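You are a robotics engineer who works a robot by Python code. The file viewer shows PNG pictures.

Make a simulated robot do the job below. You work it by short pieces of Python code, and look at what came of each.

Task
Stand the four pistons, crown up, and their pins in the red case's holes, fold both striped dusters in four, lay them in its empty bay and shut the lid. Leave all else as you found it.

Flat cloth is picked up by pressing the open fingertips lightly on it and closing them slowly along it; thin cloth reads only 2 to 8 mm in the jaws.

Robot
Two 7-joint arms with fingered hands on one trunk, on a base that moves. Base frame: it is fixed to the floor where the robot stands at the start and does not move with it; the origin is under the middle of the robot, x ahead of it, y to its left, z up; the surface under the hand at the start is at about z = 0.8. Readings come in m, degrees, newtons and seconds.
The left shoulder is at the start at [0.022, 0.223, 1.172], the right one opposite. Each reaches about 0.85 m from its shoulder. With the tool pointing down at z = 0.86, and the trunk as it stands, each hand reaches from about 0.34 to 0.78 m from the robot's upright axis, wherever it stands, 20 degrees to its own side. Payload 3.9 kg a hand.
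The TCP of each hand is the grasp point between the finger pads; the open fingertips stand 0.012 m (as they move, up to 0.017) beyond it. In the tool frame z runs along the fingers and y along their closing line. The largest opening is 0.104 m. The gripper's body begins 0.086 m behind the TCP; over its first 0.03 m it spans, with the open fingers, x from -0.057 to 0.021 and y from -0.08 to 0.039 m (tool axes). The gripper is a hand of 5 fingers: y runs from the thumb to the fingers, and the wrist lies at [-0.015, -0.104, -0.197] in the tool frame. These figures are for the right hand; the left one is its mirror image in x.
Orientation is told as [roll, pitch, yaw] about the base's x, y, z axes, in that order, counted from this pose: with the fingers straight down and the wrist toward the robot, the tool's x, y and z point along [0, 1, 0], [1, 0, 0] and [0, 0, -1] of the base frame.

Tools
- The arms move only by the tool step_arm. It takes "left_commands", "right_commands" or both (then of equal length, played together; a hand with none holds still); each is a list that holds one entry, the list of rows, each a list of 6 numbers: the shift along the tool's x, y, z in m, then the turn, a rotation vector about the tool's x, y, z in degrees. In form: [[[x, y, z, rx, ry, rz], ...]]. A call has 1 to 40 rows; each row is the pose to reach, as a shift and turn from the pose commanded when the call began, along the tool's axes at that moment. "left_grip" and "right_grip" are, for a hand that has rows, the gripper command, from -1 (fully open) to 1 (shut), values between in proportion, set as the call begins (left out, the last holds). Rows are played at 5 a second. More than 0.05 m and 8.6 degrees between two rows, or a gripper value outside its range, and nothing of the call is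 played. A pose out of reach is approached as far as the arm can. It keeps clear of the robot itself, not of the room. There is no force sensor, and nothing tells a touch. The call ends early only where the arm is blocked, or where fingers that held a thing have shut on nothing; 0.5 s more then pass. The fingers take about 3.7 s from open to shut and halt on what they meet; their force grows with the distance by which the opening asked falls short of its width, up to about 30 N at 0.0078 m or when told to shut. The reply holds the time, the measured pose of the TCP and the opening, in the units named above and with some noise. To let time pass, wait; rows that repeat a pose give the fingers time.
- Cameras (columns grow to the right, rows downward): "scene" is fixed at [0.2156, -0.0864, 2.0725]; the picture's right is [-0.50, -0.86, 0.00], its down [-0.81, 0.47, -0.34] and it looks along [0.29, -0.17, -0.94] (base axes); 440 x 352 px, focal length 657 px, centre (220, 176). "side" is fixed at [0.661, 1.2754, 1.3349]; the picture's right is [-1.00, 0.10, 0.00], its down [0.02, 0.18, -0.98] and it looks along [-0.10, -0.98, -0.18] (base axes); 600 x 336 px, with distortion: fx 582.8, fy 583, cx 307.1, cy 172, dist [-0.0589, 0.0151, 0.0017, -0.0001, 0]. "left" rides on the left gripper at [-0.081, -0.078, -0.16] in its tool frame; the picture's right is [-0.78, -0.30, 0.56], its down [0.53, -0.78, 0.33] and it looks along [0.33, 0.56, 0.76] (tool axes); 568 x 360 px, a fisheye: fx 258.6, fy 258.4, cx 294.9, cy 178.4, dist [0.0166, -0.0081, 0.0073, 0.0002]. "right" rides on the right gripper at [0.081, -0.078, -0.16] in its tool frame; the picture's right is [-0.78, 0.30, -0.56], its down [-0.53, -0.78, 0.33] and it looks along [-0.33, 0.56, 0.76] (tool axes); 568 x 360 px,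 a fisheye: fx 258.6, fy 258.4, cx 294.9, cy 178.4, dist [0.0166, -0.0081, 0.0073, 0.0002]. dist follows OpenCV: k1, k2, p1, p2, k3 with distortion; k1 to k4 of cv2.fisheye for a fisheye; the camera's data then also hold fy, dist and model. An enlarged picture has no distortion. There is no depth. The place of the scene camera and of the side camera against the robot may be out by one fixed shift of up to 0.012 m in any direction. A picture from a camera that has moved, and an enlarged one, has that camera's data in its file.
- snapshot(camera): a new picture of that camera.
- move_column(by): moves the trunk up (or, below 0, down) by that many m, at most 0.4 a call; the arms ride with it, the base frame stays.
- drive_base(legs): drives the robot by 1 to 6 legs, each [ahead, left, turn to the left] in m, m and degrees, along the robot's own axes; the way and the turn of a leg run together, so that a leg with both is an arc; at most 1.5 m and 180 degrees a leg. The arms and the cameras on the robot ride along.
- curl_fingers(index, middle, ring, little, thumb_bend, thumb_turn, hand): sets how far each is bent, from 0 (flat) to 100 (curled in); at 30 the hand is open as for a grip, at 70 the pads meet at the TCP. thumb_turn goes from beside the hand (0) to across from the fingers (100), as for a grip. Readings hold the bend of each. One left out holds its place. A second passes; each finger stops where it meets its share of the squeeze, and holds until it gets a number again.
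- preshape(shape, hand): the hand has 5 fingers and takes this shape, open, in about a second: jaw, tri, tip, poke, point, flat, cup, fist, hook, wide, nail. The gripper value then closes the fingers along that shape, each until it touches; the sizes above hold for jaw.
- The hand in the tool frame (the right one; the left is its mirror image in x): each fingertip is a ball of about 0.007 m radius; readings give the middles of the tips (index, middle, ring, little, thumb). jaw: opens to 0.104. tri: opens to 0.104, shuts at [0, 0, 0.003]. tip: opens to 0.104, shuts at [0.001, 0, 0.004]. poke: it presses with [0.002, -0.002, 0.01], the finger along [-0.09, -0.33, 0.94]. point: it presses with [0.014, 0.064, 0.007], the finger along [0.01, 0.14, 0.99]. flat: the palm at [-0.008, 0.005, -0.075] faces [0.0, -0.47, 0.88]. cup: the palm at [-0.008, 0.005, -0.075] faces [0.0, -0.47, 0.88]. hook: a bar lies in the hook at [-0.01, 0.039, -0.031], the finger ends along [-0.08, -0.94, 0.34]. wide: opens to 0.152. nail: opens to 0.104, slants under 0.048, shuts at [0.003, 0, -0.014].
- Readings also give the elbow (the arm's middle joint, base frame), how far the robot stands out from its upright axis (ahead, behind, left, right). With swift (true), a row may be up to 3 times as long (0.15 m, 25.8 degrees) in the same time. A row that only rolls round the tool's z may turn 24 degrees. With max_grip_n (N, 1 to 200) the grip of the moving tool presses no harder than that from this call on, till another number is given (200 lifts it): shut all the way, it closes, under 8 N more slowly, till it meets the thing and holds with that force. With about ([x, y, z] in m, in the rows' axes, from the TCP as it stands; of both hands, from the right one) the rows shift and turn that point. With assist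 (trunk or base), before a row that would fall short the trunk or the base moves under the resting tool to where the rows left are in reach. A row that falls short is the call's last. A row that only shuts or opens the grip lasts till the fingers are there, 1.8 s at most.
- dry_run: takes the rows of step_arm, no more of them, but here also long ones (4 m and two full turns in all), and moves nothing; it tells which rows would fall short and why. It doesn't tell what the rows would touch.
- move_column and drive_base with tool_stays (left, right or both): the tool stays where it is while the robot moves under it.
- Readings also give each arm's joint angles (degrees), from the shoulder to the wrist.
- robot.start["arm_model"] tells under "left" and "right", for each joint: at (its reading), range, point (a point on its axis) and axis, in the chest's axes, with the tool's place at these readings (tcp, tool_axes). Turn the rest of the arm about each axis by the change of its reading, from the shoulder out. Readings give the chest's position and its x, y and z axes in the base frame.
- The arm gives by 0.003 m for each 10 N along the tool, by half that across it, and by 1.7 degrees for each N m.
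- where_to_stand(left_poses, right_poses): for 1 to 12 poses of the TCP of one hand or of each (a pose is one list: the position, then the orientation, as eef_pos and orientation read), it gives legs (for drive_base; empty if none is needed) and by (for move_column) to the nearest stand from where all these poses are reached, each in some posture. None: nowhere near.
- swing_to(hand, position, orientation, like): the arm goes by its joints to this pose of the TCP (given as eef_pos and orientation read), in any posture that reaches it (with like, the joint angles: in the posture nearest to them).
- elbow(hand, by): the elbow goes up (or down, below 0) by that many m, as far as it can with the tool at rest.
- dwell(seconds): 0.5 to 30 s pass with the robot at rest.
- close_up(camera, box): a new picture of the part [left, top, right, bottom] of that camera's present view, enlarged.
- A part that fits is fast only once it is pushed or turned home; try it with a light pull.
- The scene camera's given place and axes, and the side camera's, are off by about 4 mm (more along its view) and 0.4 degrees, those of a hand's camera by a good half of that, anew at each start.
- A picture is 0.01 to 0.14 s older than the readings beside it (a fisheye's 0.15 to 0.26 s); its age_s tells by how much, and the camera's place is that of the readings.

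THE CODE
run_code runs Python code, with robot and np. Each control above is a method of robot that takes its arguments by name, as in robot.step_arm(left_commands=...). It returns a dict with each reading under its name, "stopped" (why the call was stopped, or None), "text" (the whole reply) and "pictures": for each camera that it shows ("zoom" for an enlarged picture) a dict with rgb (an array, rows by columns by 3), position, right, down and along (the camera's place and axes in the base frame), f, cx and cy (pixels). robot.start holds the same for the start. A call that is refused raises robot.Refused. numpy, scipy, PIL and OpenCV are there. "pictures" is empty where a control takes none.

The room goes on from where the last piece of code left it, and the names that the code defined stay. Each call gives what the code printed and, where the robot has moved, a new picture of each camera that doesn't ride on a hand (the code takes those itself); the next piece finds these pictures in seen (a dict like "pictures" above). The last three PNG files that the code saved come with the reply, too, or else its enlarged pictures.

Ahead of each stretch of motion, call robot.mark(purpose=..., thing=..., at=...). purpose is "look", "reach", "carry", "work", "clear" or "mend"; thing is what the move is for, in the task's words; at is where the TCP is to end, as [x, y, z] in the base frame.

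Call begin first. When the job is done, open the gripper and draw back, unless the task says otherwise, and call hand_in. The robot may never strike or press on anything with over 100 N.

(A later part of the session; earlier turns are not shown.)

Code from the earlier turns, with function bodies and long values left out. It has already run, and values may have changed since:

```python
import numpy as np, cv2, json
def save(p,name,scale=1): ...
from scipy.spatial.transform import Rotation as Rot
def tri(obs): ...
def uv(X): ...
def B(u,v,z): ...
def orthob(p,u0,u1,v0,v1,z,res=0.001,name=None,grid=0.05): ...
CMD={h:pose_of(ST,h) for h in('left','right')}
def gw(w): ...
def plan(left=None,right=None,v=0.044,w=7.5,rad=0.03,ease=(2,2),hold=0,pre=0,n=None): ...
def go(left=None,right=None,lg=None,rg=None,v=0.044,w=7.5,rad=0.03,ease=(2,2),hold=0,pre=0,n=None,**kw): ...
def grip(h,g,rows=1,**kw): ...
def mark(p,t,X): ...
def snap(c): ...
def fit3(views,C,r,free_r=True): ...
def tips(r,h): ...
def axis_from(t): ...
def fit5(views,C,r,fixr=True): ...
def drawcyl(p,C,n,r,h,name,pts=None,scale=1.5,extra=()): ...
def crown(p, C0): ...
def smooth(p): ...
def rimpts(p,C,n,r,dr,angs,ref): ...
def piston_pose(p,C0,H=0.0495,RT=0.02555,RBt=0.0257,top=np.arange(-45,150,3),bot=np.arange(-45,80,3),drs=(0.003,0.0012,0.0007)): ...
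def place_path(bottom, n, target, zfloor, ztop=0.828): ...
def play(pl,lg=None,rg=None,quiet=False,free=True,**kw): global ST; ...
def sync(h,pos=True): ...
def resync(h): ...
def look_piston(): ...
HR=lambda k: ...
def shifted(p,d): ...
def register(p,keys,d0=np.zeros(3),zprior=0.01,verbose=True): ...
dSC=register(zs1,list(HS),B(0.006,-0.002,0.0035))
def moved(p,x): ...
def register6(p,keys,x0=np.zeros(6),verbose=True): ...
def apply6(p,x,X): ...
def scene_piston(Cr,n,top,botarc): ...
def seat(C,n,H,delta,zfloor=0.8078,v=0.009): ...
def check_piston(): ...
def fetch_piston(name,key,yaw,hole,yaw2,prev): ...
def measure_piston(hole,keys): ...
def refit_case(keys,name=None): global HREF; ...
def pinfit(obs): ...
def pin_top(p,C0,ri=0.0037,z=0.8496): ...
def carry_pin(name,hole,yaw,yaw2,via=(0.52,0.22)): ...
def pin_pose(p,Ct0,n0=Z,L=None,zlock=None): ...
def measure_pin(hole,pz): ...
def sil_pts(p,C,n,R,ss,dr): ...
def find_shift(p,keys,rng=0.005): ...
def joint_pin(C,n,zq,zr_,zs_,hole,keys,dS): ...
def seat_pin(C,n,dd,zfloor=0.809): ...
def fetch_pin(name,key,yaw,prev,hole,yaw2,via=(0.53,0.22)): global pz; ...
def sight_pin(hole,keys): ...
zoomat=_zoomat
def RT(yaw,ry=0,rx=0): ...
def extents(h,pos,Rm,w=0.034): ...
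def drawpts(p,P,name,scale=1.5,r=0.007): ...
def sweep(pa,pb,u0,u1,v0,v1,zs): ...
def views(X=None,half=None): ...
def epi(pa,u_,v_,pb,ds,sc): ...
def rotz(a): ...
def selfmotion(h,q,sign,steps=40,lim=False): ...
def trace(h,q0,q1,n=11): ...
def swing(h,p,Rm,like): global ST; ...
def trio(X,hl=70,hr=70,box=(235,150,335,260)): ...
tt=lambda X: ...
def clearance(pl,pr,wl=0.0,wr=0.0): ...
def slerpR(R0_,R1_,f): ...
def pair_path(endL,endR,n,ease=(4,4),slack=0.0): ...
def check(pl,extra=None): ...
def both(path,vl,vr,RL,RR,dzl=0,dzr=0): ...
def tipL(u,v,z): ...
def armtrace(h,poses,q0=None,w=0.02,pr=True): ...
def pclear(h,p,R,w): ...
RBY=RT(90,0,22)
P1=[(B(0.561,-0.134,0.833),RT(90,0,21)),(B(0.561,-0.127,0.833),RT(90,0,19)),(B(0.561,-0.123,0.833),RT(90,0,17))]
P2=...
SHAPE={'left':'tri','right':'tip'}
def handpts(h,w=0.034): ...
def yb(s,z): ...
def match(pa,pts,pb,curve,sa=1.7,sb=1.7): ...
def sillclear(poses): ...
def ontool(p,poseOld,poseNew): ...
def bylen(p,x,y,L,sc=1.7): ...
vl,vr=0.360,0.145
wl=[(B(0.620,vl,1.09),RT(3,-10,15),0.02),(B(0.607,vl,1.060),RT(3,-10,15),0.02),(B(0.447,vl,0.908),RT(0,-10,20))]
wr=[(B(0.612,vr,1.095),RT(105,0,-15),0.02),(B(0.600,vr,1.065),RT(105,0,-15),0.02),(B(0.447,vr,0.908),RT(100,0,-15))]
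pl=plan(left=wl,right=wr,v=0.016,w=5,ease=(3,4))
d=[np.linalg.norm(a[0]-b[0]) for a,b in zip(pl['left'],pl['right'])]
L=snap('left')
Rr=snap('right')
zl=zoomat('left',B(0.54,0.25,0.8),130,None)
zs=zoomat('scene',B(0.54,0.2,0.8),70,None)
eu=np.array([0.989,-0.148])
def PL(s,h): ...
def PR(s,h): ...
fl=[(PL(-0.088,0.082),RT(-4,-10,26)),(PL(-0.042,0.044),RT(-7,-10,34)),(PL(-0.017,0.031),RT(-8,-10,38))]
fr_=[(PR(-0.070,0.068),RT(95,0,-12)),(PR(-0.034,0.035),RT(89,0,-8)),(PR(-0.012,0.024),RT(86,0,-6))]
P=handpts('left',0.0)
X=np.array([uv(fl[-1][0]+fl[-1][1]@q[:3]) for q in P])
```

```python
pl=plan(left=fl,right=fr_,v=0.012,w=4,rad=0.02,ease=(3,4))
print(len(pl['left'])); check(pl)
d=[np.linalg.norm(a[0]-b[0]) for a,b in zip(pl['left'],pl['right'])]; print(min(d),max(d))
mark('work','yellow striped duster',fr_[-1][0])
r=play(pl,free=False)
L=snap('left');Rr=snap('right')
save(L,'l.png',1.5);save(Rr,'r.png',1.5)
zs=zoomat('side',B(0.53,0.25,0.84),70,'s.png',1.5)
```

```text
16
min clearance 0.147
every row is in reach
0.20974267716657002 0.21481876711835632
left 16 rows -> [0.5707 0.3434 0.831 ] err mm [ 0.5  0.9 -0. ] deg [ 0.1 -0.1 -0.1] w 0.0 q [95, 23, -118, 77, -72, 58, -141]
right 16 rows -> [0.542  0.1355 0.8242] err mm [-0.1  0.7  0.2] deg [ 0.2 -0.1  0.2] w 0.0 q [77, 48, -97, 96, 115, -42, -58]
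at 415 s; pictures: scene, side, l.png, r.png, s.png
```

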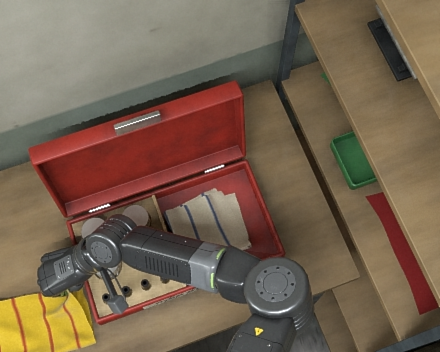

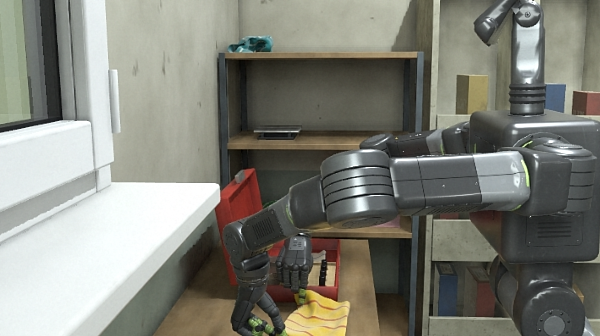

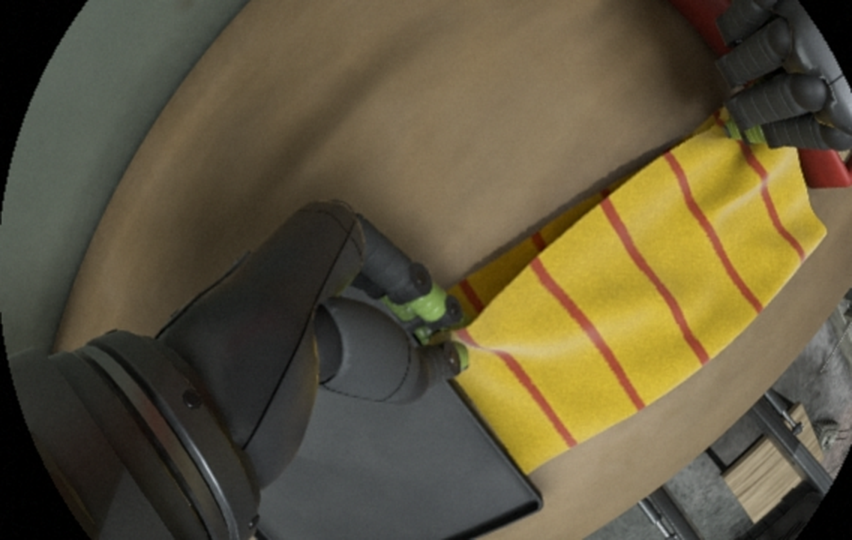

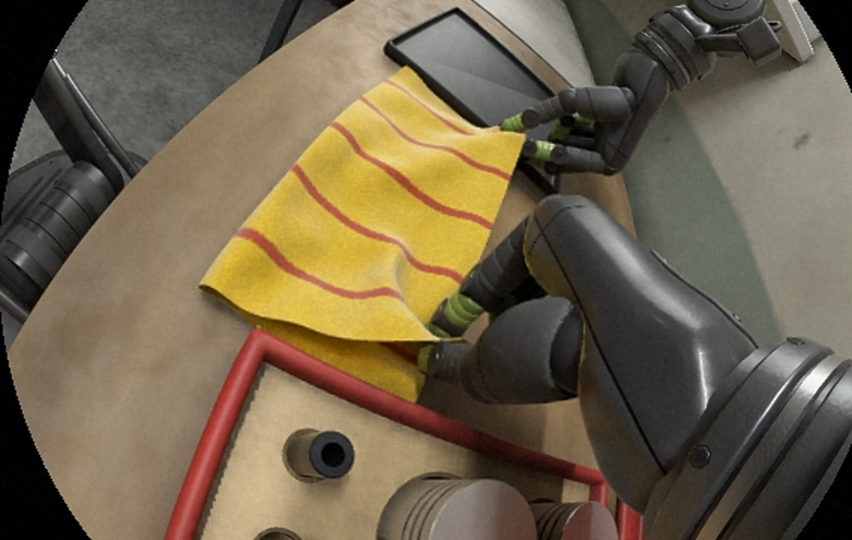

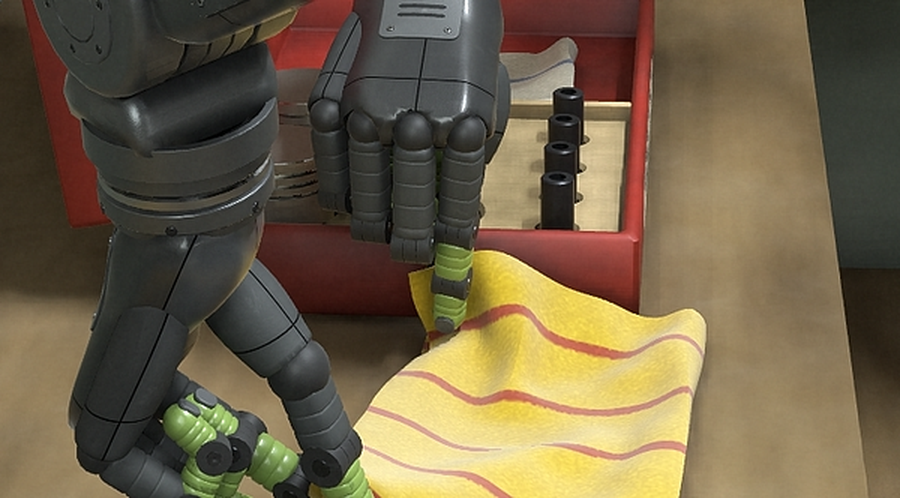

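```python
Rs=shifted(Rr,B(0.003,0.002,0))
for a,b in(((533,259),(510,178)),((604,198),(490,226)),((668,153),(461,279)),((574,444),(385,80)),((641,408),(362,98)),((706,361),(334,124)),((759,310),(296,166)),((803,257),(240,230)),((827,231),(200,286)),((528,472),(406,67))):
    X,e=tri([(L,a[0]/1.5,a[1]/1.5),(Rs,b[0]/1.5,b[1]/1.5)]); print(uv(X).round(4),np.round(e,4))
zl=zoomat('left',B(0.53,0.25,0.8),130,None)
orthob(zl,0.40,0.64,0.08,0.44,0.801,0.0004,'l.png',0.02)
zr=zoomat('right',B(0.53,0.15,0.81),90,'r.png',1.4)
```

```text
[0.5734 0.2857 0.8334] [0.0013 0.0013]
[0.5693 0.2374 0.8221] [0.0011 0.0011]
[0.56  0.189 0.814] [0.0003 0.0003]
[0.4578 0.3428 0.803 ] [0.0014 0.0014]
[0.4512 0.2951 0.8075] [0.0004 0.0004]
[0.447  0.2457 0.8122] [0.0005 0.0005]
[0.4437 0.1973 0.8122] [0.0007 0.0007]
[0.4392 0.1452 0.8091] [0.0019 0.0019]
[0.4354 0.1122 0.8068] [0.0003 0.0003]
[0.4654 0.3756 0.8086] [0.0006 0.0006]
at 419 s; pictures: l.png, r.png
```

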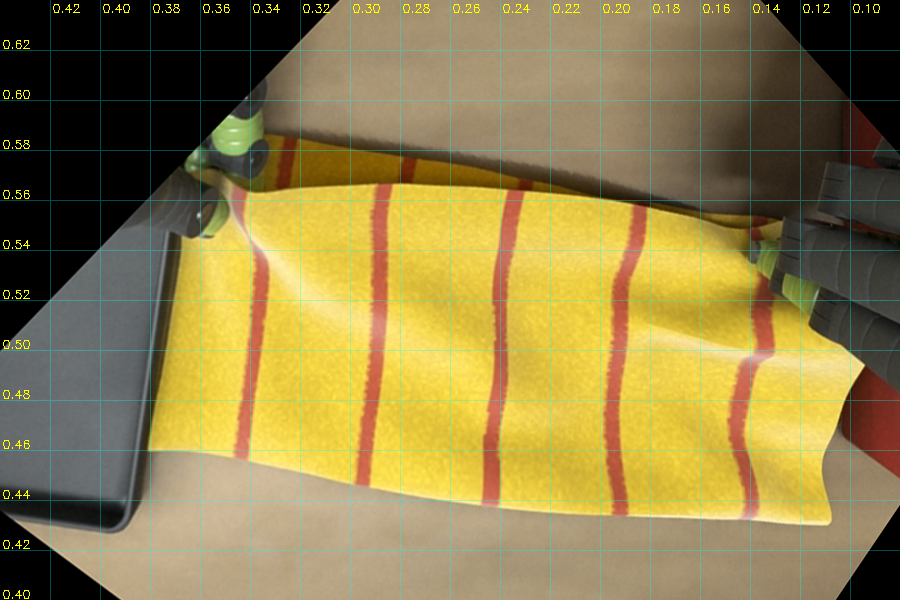

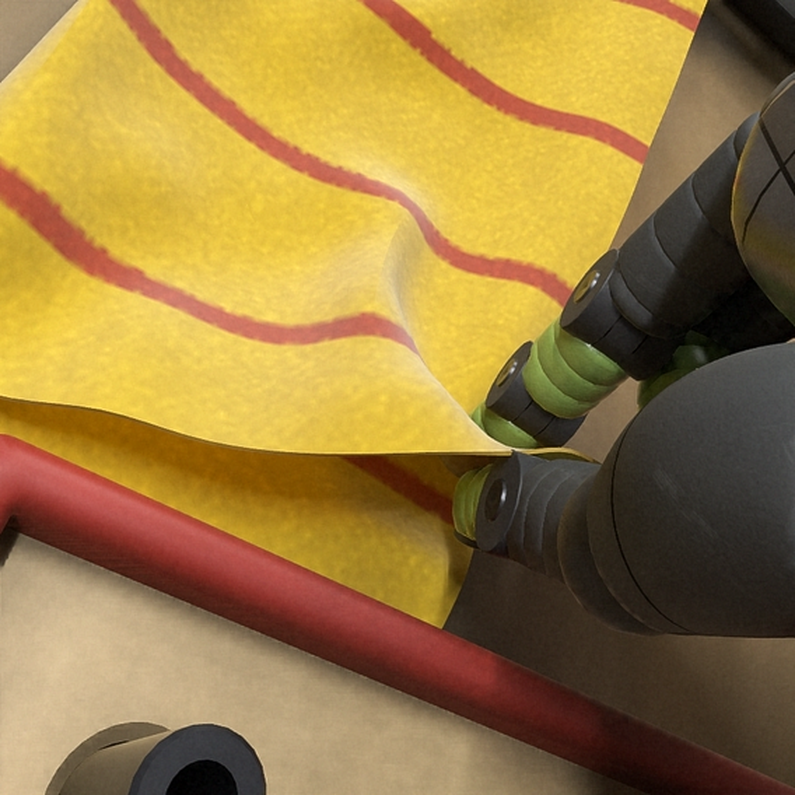

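```python
pL,RL_=CMD['left']; pR,RR_=CMD['right']
w1L=[(pL+B(0.006,0,0.013),RT(-8,-10,36))]; w1R=[(pR+B(0.006,0.004,0.003),RT(86,0,-4))]
w2L=[(pL+B(0.022,0.002,0.024),RT(-7,-10,33),0.012),(pL+B(0.02,0.02,0.08),RT(-4,-8,27),0.03),(B(0.52,0.43,0.99),RT(0,-5,20))]
w2R=[(pR+B(0.032,0.005,0.010),RT(86,0,-3),0.012),(pR+B(0.035,0.02,0.07),RT(86,0,-2),0.03),(B(0.53,0.20,0.935),RT(83,0,0))]
for p,R in w1R+[w[:2] for w in w2R]: print(pclear('right',p,R,0.024))
armtrace('left',[w[:2] for w in w1L+w2L],w=0.034); print(sillclear([w[:2] for w in w1L+w2L]))
mark('clear','yellow striped duster',w2R[-1][0])
r=go(left=w1L,right=w1R,lg=gw(0.034),rg=gw(0.024),n=6,ease=(2,1),free=False)
pl=plan(left=w2L,right=w2R,v=0.022,w=5,ease=(2,3)); check(pl)
r=play(pl,free=False)
L=snap('left');Rr=snap('right')
save(L,'l.png',1.5);save(Rr,'r.png',1.5)
zs=zoomat('side',B(0.51,0.25,0.83),70,'s.png',1.5)
```

```text
{'div': 0.0057, 'pist': 0.0117, 'rwall': 0.2866, 'floor': 0.0087, 'lid': 0.0551, 'front': 0.0658}
{'div': 0.0123, 'pist': 0.013, 'rwall': 0.2951, 'floor': 0.016, 'lid': 0.0289, 'front': 0.0923}
{'div': 0.0624, 'pist': 0.0497, 'rwall': 0.3464, 'floor': 0.0757, 'lid': 0.0284, 'front': 0.1145}
{'div': 0.1226, 'pist': 0.1111, 'rwall': 0.4148, 'floor': 0.116, 'lid': 0.0901, 'front': 0.1286}
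[0.576 0.343 0.844] e 0.0 q [97, 23, -118, 79, -73, 57, -140] elb [0.43 0.6  1.18] hand [0.549 0.268 0.818] [0.665 0.441 1.109]
[0.592 0.345 0.855] e 0.0 q [98, 24, -118, 79, -74, 56, -138] elb [0.43 0.6  1.19] hand [0.564 0.272 0.83 ] [0.675 0.445 1.121]
[0.59  0.363 0.911] e 0.0002 q [108, 29, -120, 90, -79, 56, -127] elb [0.41 0.63 1.24] hand [0.54  0.285 0.888] [0.666 0.458 1.179]
[0.52 0.43 0.99] e 0.0 q [125, 46, -124, 116, -87, 61, -114] elb [0.33 0.71 1.29] hand [0.44  0.343 0.97 ] [0.587 0.514 1.259]
([0.06, 0.056, 0.063, 0.1], array([ 126.,   46., -124.,  116.,  -87.,   61., -114.]))
left 6 rows -> [0.5768 0.3428 0.8437] err mm [ 0.6  0.3 -0.3] deg [ 0.1 -0.1  0.1] w 0.0332 q [96, 24, -118, 79, -73, 57, -140]
right 6 rows -> [0.5482 0.1393 0.8272] err mm [0.1 0.5 0.2] deg [ 0.1 -0.2 -0.1] w 0.0259 q [79, 47, -99, 95, 113, -42, -55]
min clearance 0.151
every row is in reach
left 12 rows -> [0.5207 0.4302 0.9896] err mm [ 0.7  0.2 -0.4] deg [-0.2  0.2 -0.2] w 0.0332 q [126, 46, -125, 116, -86, 60, -114]
right 12 rows -> [0.5304 0.2009 0.9349] err mm [ 0.4  0.9 -0.1] deg [0.2 0.2 0. ] w 0.0259 q [96, 41, -101, 105, 106, -46, -26]
at 425 s; pictures: scene, side, l.png, r.png, s.png
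```

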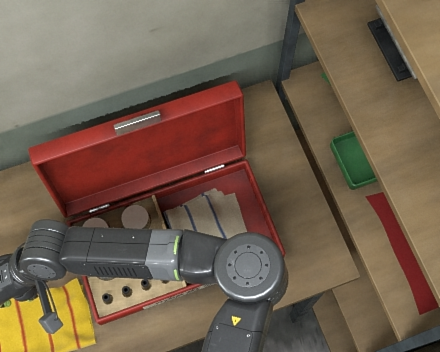

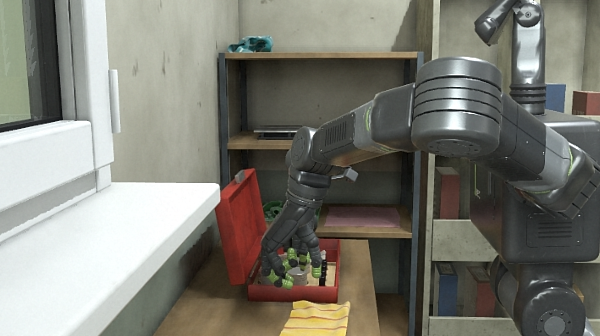

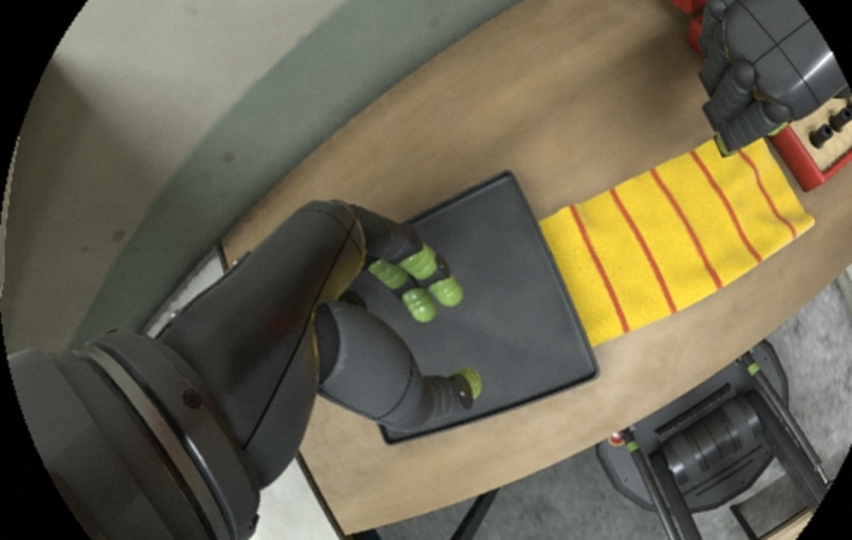

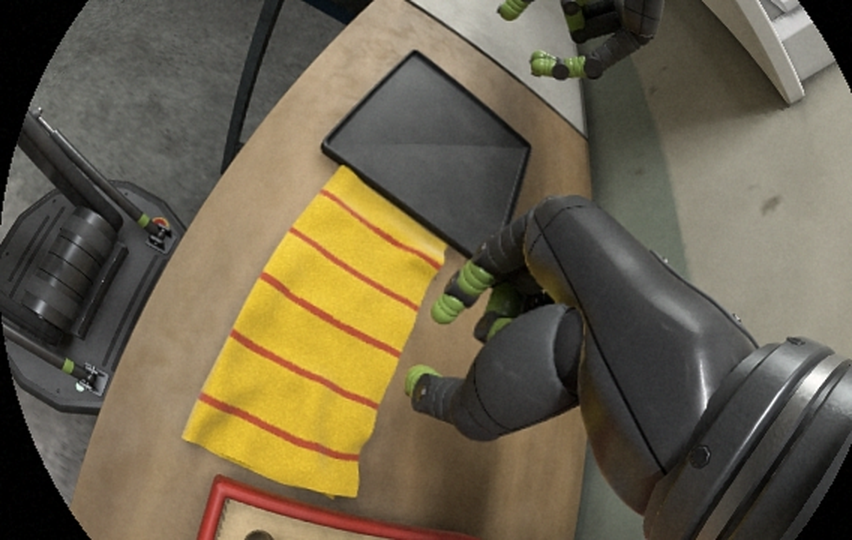

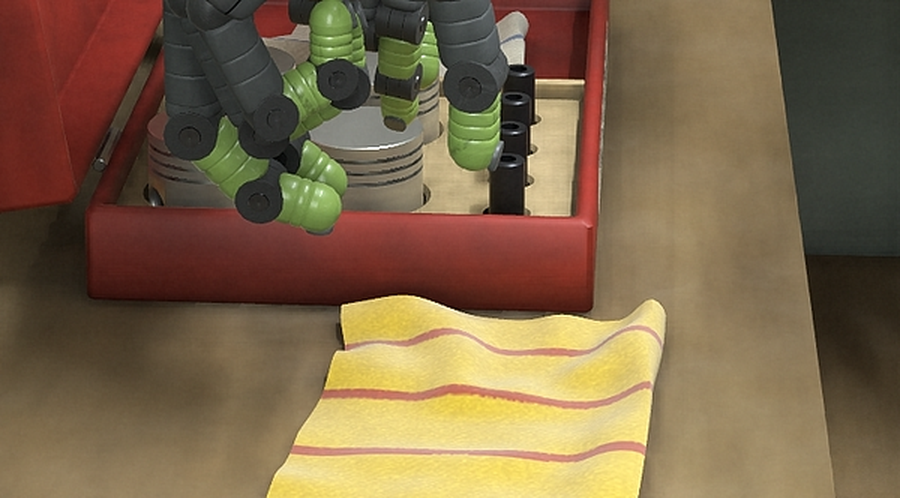

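```python
zl=zoomat('left',B(0.51,0.25,0.8),110,None)
orthob(zl,0.40,0.62,0.08,0.42,0.804,0.0004,'l.png',0.02)
zr=zoomat('right',B(0.51,0.24,0.8),130,None)
orthob(shifted(zr,B(0.003,0.002,0)),0.40,0.62,0.08,0.42,0.804,0.0004,'r.png',0.02)
zs=zoomat('scene',B(0.56,-0.17,0.82),70,None)
orthob(shifted(zs,dSC),0.44,0.70,-0.30,-0.04,0.815,0.0004,'c.png',0.02)
for P_ in (P1,P2):
    print([ (uv(w[0]).round(4).tolist(), (Rot.from_matrix(RT(90).T@w[1]).as_rotvec(degrees=True)).round(0).tolist()) for w in P_])
```

```text
[([0.561, -0.134, 0.833], [21.0, 0.0, 0.0]), ([0.561, -0.127, 0.833], [19.0, -0.0, 0.0]), ([0.561, -0.123, 0.833], [17.0, 0.0, 0.0])]
[([0.561, -0.123, 0.834], [14.0, -0.0, -0.0]), ([0.561, -0.123, 0.835], [10.0, -0.0, 0.0]), ([0.561, -0.123, 0.836], [6.0, -0.0, -0.0]), ([0.561, -0.122, 0.837], [3.0, 0.0, -0.0]), ([0.561, -0.118, 0.838], [0.0, 0.0, 0.0]), ([0.561, -0.111, 0.842], [-3.0, -0.0, -0.0]), ([0.561, -0.104, 0.852], [-4.0, -0.0, 0.0]), ([0.561, -0.098, 0.872], [-4.0, -0.0, 0.0]), ([0.561, -0.09, 0.9], [-3.0, -0.0, -0.0]), ([0.561, -0.075, 0.925], [0.0, 0.0, 0.0]), ([0.561, -0.065, 0.935], [0.0, 0.0, 0.0])]
at 425 s; pictures: l.png, r.png, c.png
```

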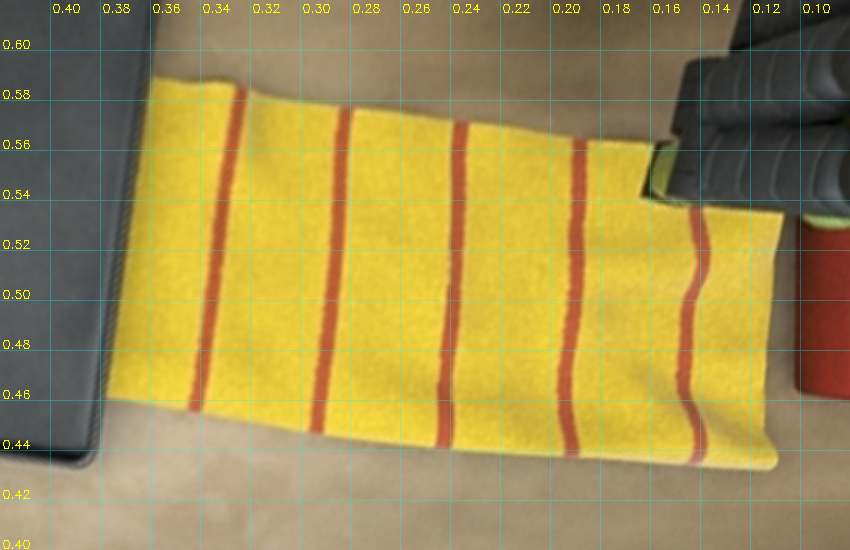

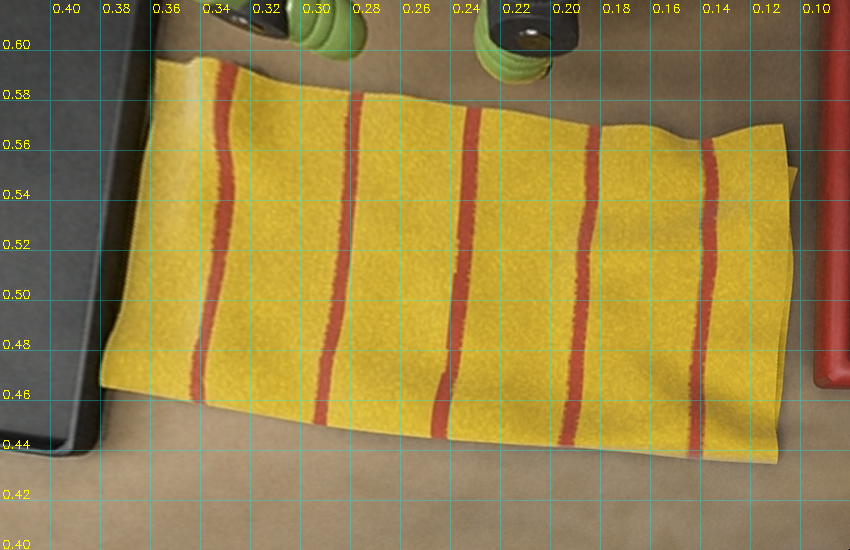

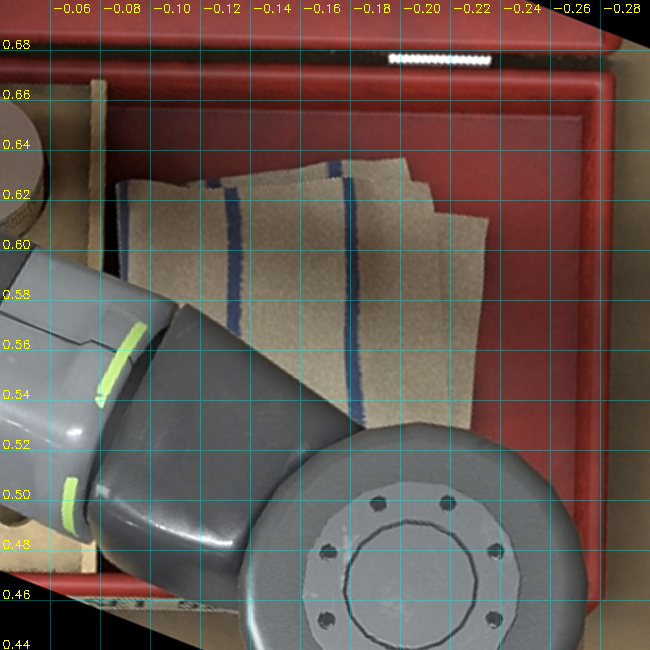

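```python
cY=(0.5085,0.2395); RY=RT(85.5,0,-0.6)
mark('reach','yellow striped duster',B(*cY,0.810))
ST=robot.preshape(shape='tri',hand='right'); SHAPE['right']='tri'
wps=[(B(cY[0]+0.002,cY[1]-0.002,0.875),RY,0.03),(B(*cY,0.826),RY)]
pl=plan(right=wps,v=0.016,w=4,ease=(2,3),n=10); check(pl)
r=play(pl,rg=gw(0.058))
r=go(right=[(B(*cY,0.810),RY)],v=0.005,ease=(1,2),free=False)
print({k:v for k,v in r.items() if 'tip' in k and 'right' in k})
L=snap('left');Rr=snap('right')
zl=zoomat('left',B(0.51,0.25,0.8),110,'l.png',1.3)
save(Rr,'r.png',1.5)
zs=zoomat('side',B(0.51,0.24,0.82),45,'s.png',1.3)
```

```text
min clearance 0.143
every row is in reach
right 11 rows -> [0.5086 0.2396 0.8258] err mm [ 0.1  0.1 -0.2] deg [ 0.1 -0.  -0.1] w 0.0575 q [86, 33, -109, 102, 95, -33, -24]
right 5 rows -> [0.5089 0.2401 0.8122] err mm [0.4 0.6 2.2] deg [-0.  -0.1 -0.2] w 0.0578 q [84, 33, -109, 100, 94, -33, -25]
{'right_fingertips': [[0.0091, 0.0358, 0.004], [-0.0088, 0.0359, 0.0037], [-0.0248, -0.0074, -0.0551], [-0.0371, -0.008, -0.0621], [-0.0001, -0.0369, 0.0028]]}
at 429 s; pictures: scene, side, l.png, r.png, s.png
```

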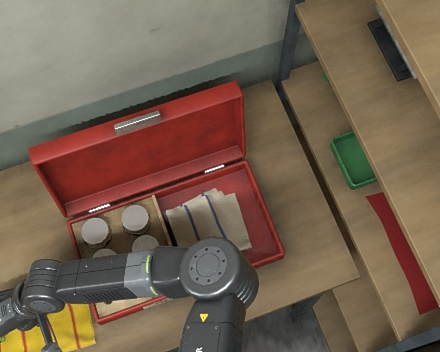

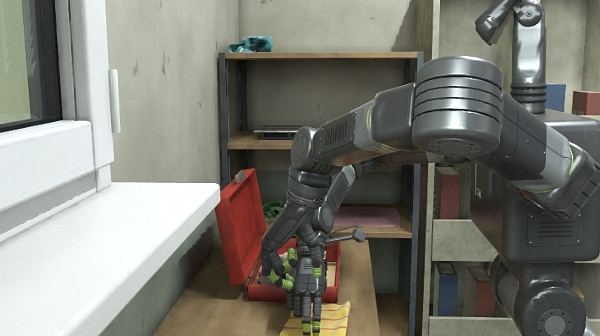

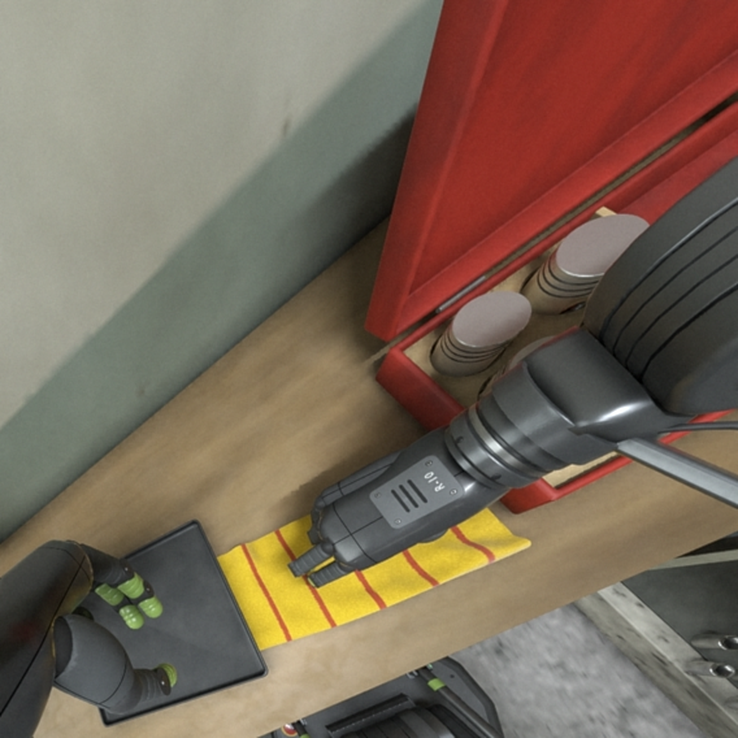

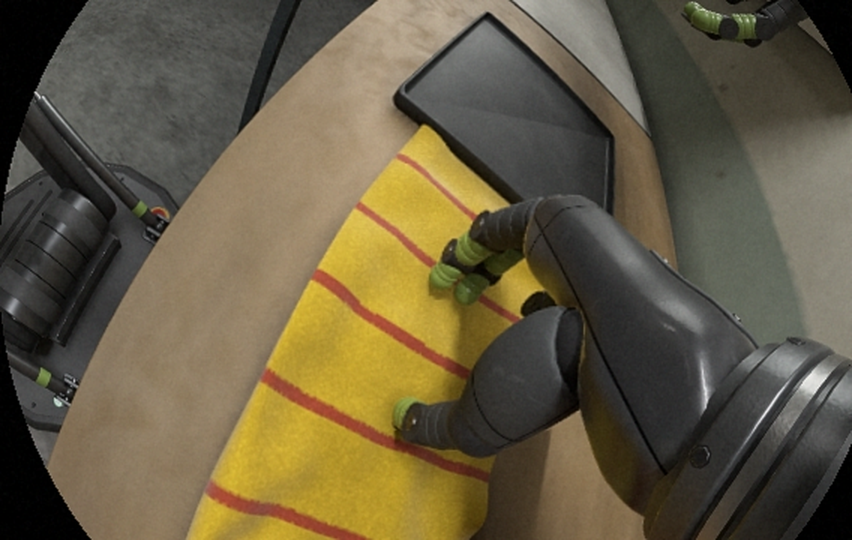

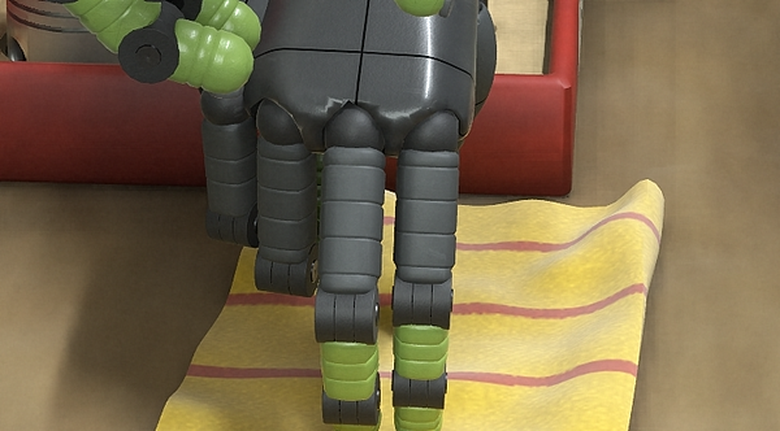

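```python
p0=CMD['right'][0]; ey=RY[:,1].copy(); ey[2]=0; ey/=np.linalg.norm(ey)
ds=[0.003,0.006,0.0088,0.0116,0.0144,0.017,0.019,0.0205,0.021,0.021,0.021]
pl={'right':[(p0-ey*d,RY) for d in ds]}
mark('work','yellow striped duster',pl['right'][-1][0])
r=play(pl,rg=1,free=False,max_grip_n=20)
print(r['right_fingertips'])
Rr=snap('right'); save(Rr,'r.png',1.5)
zl=zoomat('left',B(0.51,0.25,0.8),80,'l.png',1.3)
zs=zoomat('side',B(0.51,0.22,0.82),45,'s.png',1.3)
```

```text
right 11 rows -> [0.5085 0.2191 0.813 ] err mm [1.6 0.5 3. ] deg [ 0.1 -0.2 -0.2] w 0.0 q [84, 36, -108, 102, 95, -33, -28]
[[0.0097, 0.0012, 0.0039], [-0.0073, 0.0008, 0.0039], [-0.0253, -0.0072, -0.0569], [-0.0357, -0.0075, -0.0628], [0.0, -0.012, 0.004]]
at 432 s; pictures: scene, side, r.png, l.png, s.png
```

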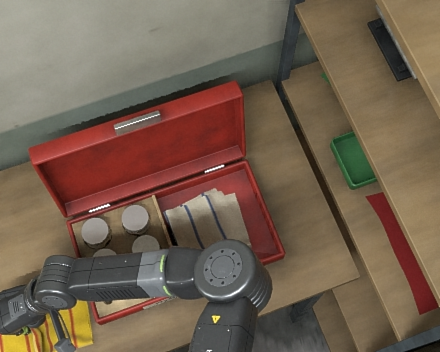

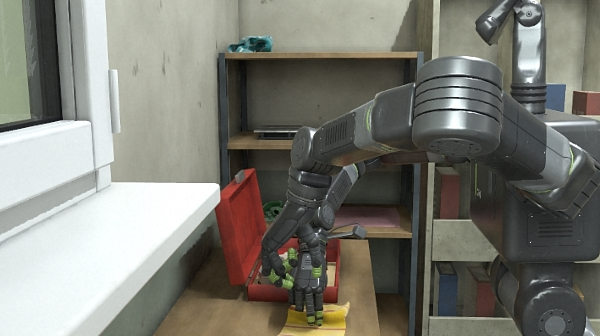

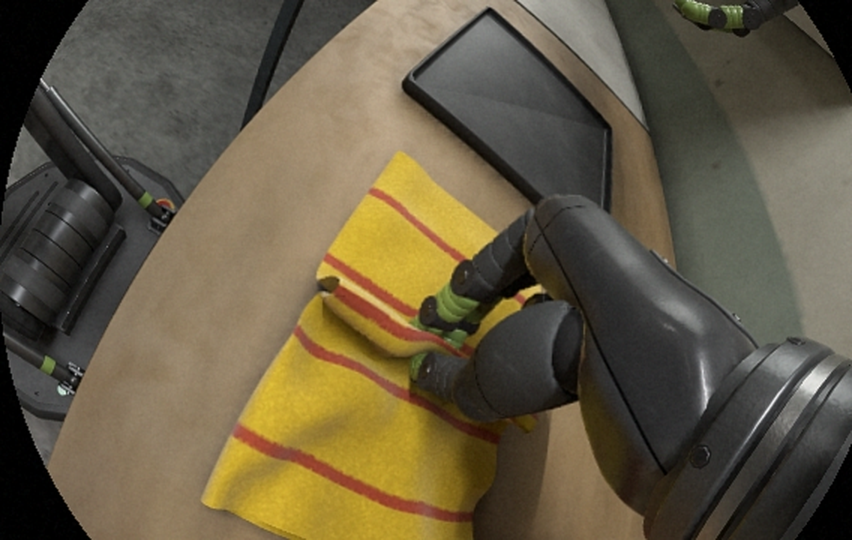

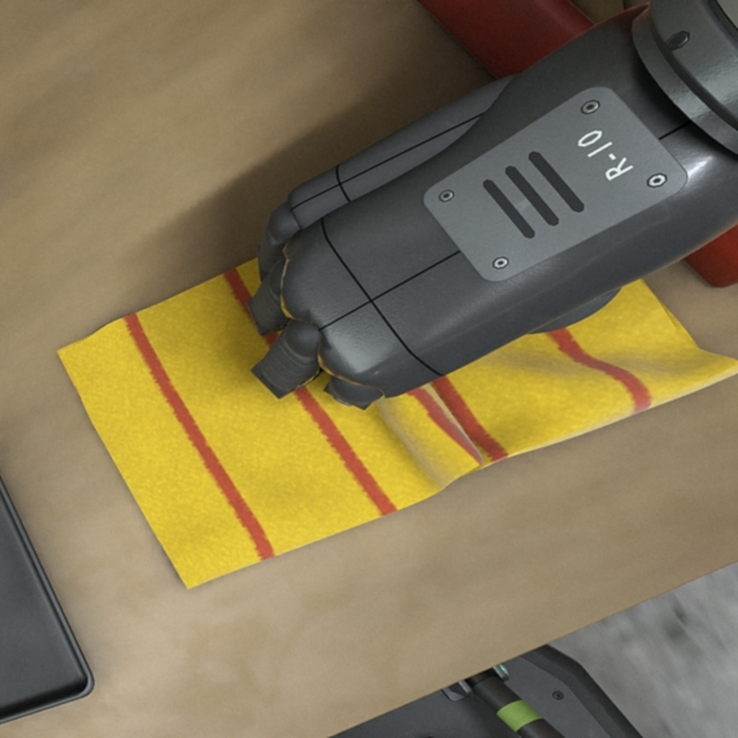

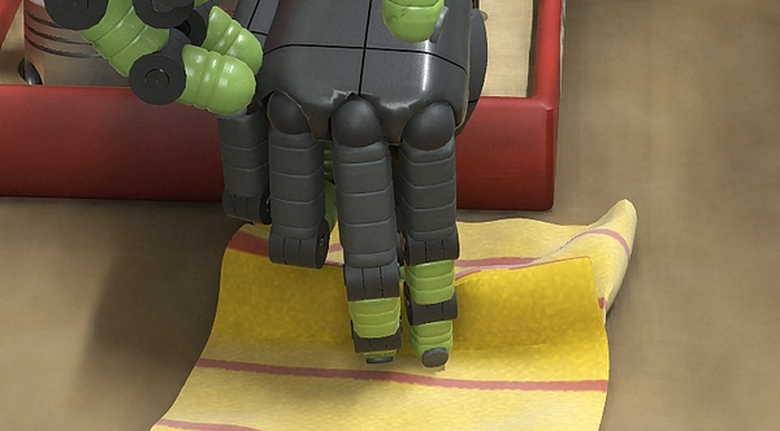

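```python
p0=CMD['right'][0]
mark('carry','yellow striped duster',p0+np.array([0,0,0.06]))
r=go(right=[(p0+np.array([0,0,0.06]),RY)],v=0.011,ease=(3,2),free=False)
print(r['right_fingertips'])
Rr=snap('right'); save(Rr,'r.png',1.5)
zl=zoomat('left',B(0.51,0.23,0.82),80,'l.png',1.3)
zs=zoomat('side',B(0.51,0.22,0.84),45,'s.png',1.3)
```

```text
right 8 rows -> [0.5067 0.2186 0.8699] err mm [-0.1  0.  -0.1] deg [ 0.1 -0.  -0.2] w 0.0 q [90, 38, -106, 106, 98, -38, -25]
[[0.0094, 0.0004, 0.0028], [-0.0076, 0.0006, 0.0041], [-0.0256, -0.0049, -0.0647], [-0.0368, -0.0056, -0.0697], [-0.0012, -0.0123, 0.0038]]
at 434 s; pictures: scene, side, r.png, l.png, s.png
```

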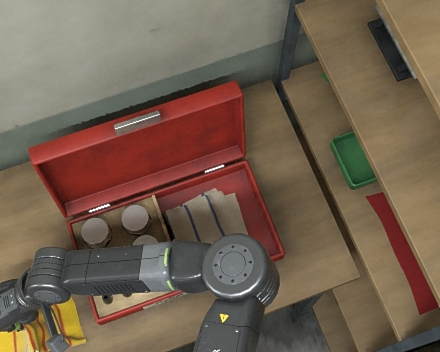

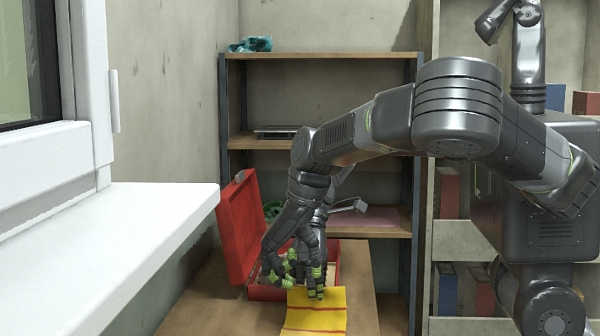

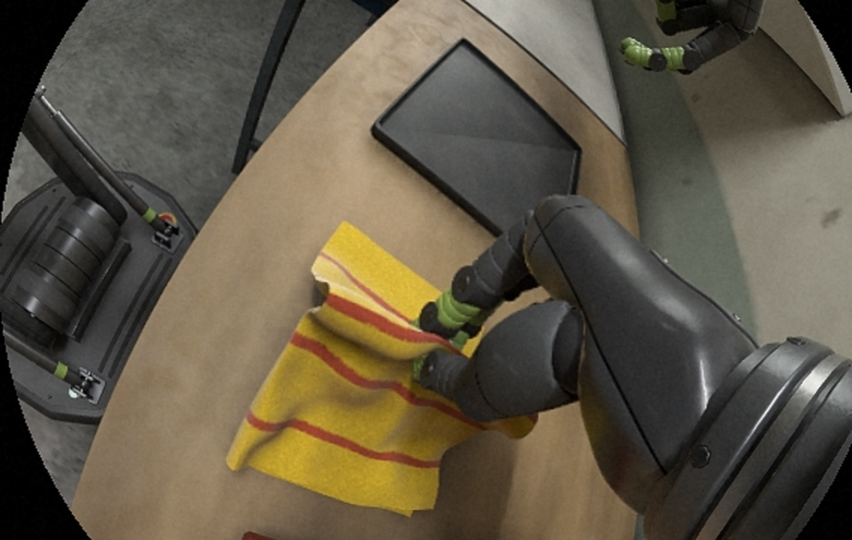

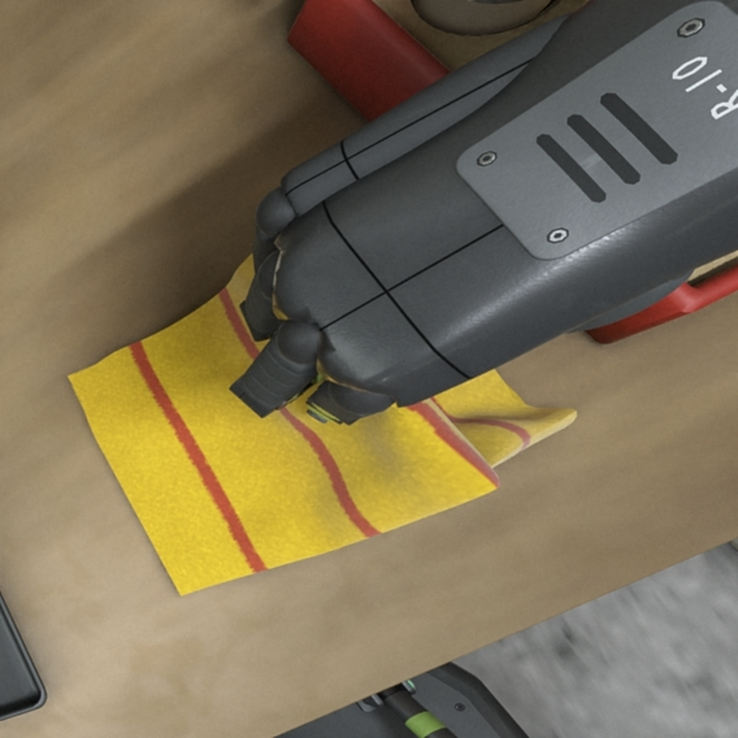

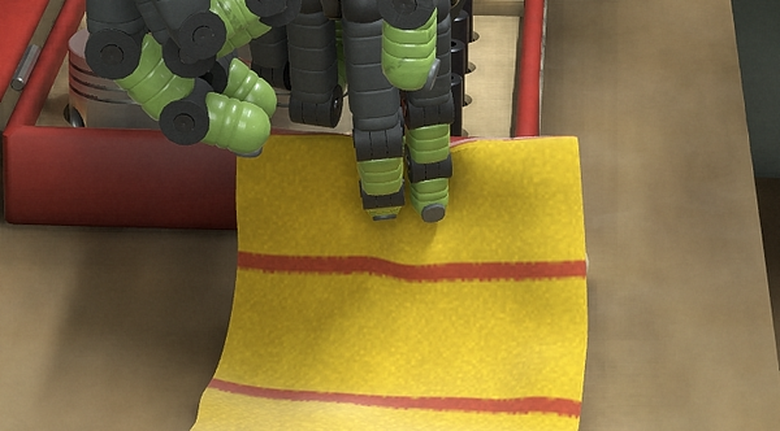

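```python
wps=[(B(0.512,0.215,1.01),RT(86,0,0),0.06),(B(0.555,0.08,1.028),RT(88,0,6),0.06),(B(0.5625,-0.14,1.028),RT(90,0,17),0.06),(B(0.5625,-0.25,0.985),RBY)]
armtrace('right',[w[:2] for w in wps]+[(B(0.5625,-0.247,0.94),RBY),(B(0.561,-0.2,0.895),RBY),(B(0.561,-0.148,0.843),RBY)],w=0.005)
for w in wps: print(pclear('right',w[0],w[1],0.005))
pl=plan(right=wps,v=0.024,w=4,ease=(3,6)); print(len(pl['right'])); check(pl)
print([l for l in r['text'].split('\n') if 'stands out' in l or 'elbow' in l][:4])
```

```text
[0.512 0.215 1.01 ] e 0.0 q [103, 40, -97, 108, 112, -53, -24] elb [ 0.38 -0.16  1.22] hand [0.404 0.06  0.999] [0.573 0.257 1.257]
[0.555 0.08  1.028] e 0.0 q [105, 51, -96, 97, 120, -70, -46] elb [ 0.34 -0.21  1.22] hand [ 0.45  -0.053  1.016] [0.617 0.129 1.285]
[ 0.562 -0.14   1.028] e 0.0 q [107, 64, -98, 80, 115, -90, -72] elb [ 0.28 -0.25  1.21] hand [ 0.459 -0.232  1.014] [ 0.628 -0.077  1.297]
[ 0.562 -0.25   0.985] e 0.0 q [104, 66, -101, 66, 110, -91, -89] elb [ 0.28 -0.25  1.2 ] hand [ 0.459 -0.323  0.971] [ 0.628 -0.181  1.257]
[ 0.562 -0.247  0.94 ] e 0.0001 q [99, 66, -102, 67, 110, -85, -90] elb [ 0.28 -0.26  1.19] hand [ 0.46  -0.32   0.926] [ 0.628 -0.178  1.212]
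[ 0.561 -0.2    0.895] e 0.0 q [95, 65, -104, 75, 109, -77, -83] elb [ 0.28 -0.25  1.17] hand [ 0.458 -0.273  0.881] [ 0.626 -0.131  1.167]
[ 0.561 -0.148  0.843] e 0.0 q [89, 62, -106, 80, 107, -68, -77] elb [ 0.3  -0.24  1.16] hand [ 0.458 -0.221  0.829] [ 0.626 -0.079  1.115]
{'div': 0.1982, 'pist': 0.1832, 'rwall': 0.4763, 'floor': 0.191, 'lid': 0.1333, 'front': 0.1959}
{'div': 0.184, 'pist': 0.158, 'rwall': 0.3779, 'floor': 0.208, 'lid': 0.0517, 'front': 0.1924}
{'div': 0.19, 'pist': 0.1724, 'rwall': 0.216, 'floor': 0.2064, 'lid': 0.044, 'front': 0.1937}
{'div': 0.2065, 'pist': 0.2008, 'rwall': 0.1345, 'floor': 0.1627, 'lid': 0.0385, 'front': 0.1548}
30
min clearance 0.135
every row is in reach
['left_elbow: [0.43, 0.647, 1.295]', 'right_elbow: [0.364, -0.212, 1.155]', 'stands out: [0.49, 0.37, 0.52, 0.48]']
at 434 s; pictures: scene, side
```

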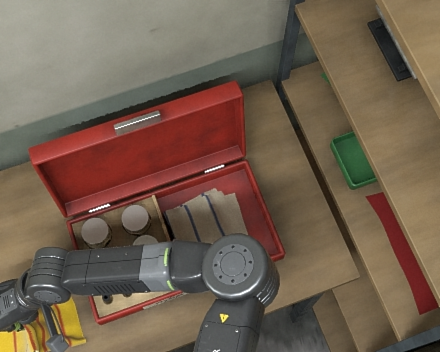

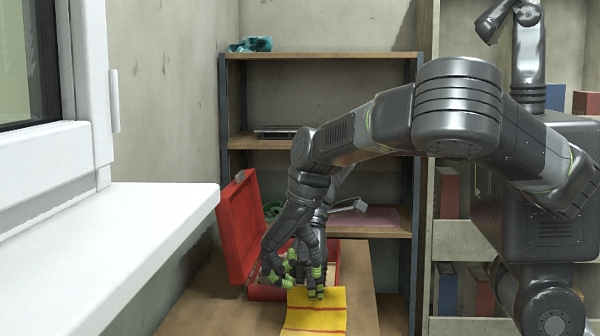

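```python
mark('carry','yellow striped duster',wps[-1][0])
r=play(pl,free=False)
print(r['right_fingertips'])
Rr=snap('right'); save(Rr,'r.png',1.5)
zl=zoomat('left',B(0.56,-0.22,0.9),45,'l.png',1.3)
zs=zoomat('side',B(0.56,-0.24,0.91),50,'s.png',1.5)
```

```text
right 30 rows -> [ 0.5624 -0.2492  0.9855] err mm [-0.1  0.8  0.5] deg [ 0.   0.1 -0.1] w 0.0 q [103, 66, -100, 67, 109, -91, -88]
[[0.0094, 0.0004, 0.0028], [-0.0076, 0.0006, 0.0041], [-0.0256, -0.0049, -0.0647], [-0.0368, -0.0056, -0.0697], [-0.0012, -0.0123, 0.0038]]
Traceback (most recent call last):
  File "code194", line 5, in <module>
    zl=zoomat('left',B(0.56,-0.22,0.9),45,'l.png',1.3)
  File "code15", line 72, in zoomat
    z=robot.close_up(camera=cam,box=box)['pictures']['zoom']
      ~~~~~~~~~~~~~~^^^^^^^^^^^^^^^^^^^^
Refused: the op, or a key or number that it needs
at 442 s; pictures: scene, side, r.png
```

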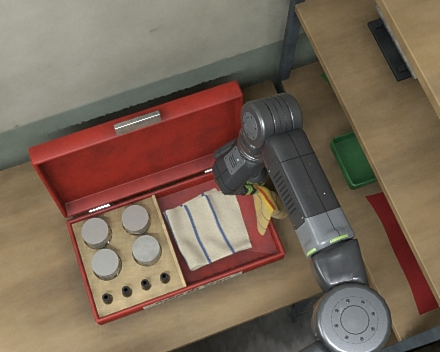

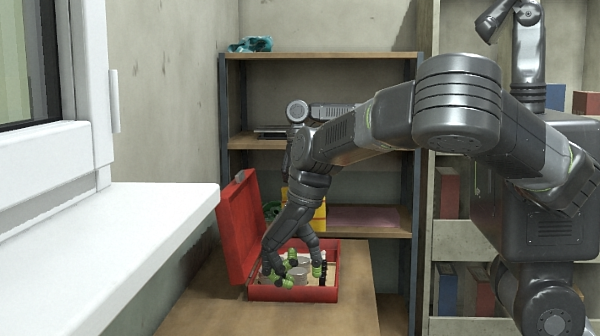

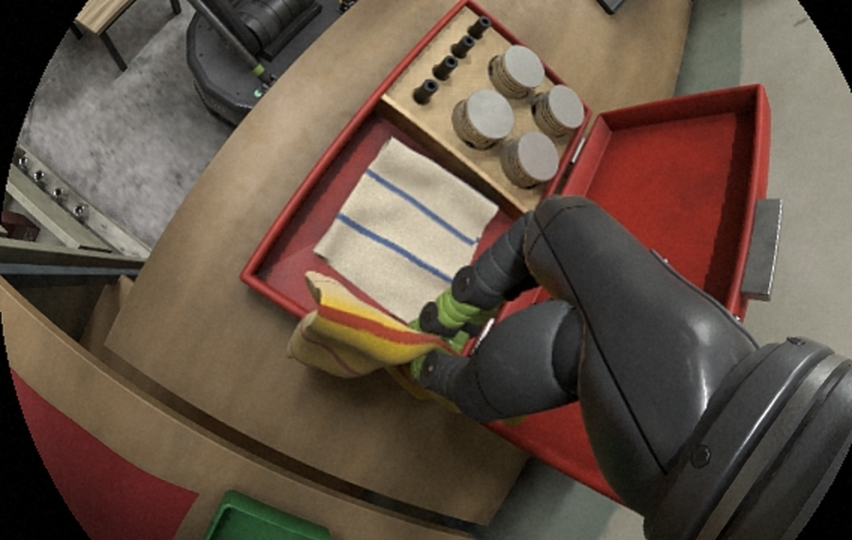

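```python
zs=zoomat('side',B(0.56,-0.24,0.91),40,'s.png',1.5)
zc=zoomat('scene',B(0.55,-0.23,0.9),55,'c.png',1.6)
zr=zoomat('right',B(0.54,-0.25,0.9),80,'r.png',1.4)
print(zs['rgb'].shape,zc['rgb'].shape,zr['rgb'].shape)
```

```text
(332, 600, 3) (352, 440, 3) (568, 568, 3)
at 442 s; pictures: s.png, c.png, r.png
```

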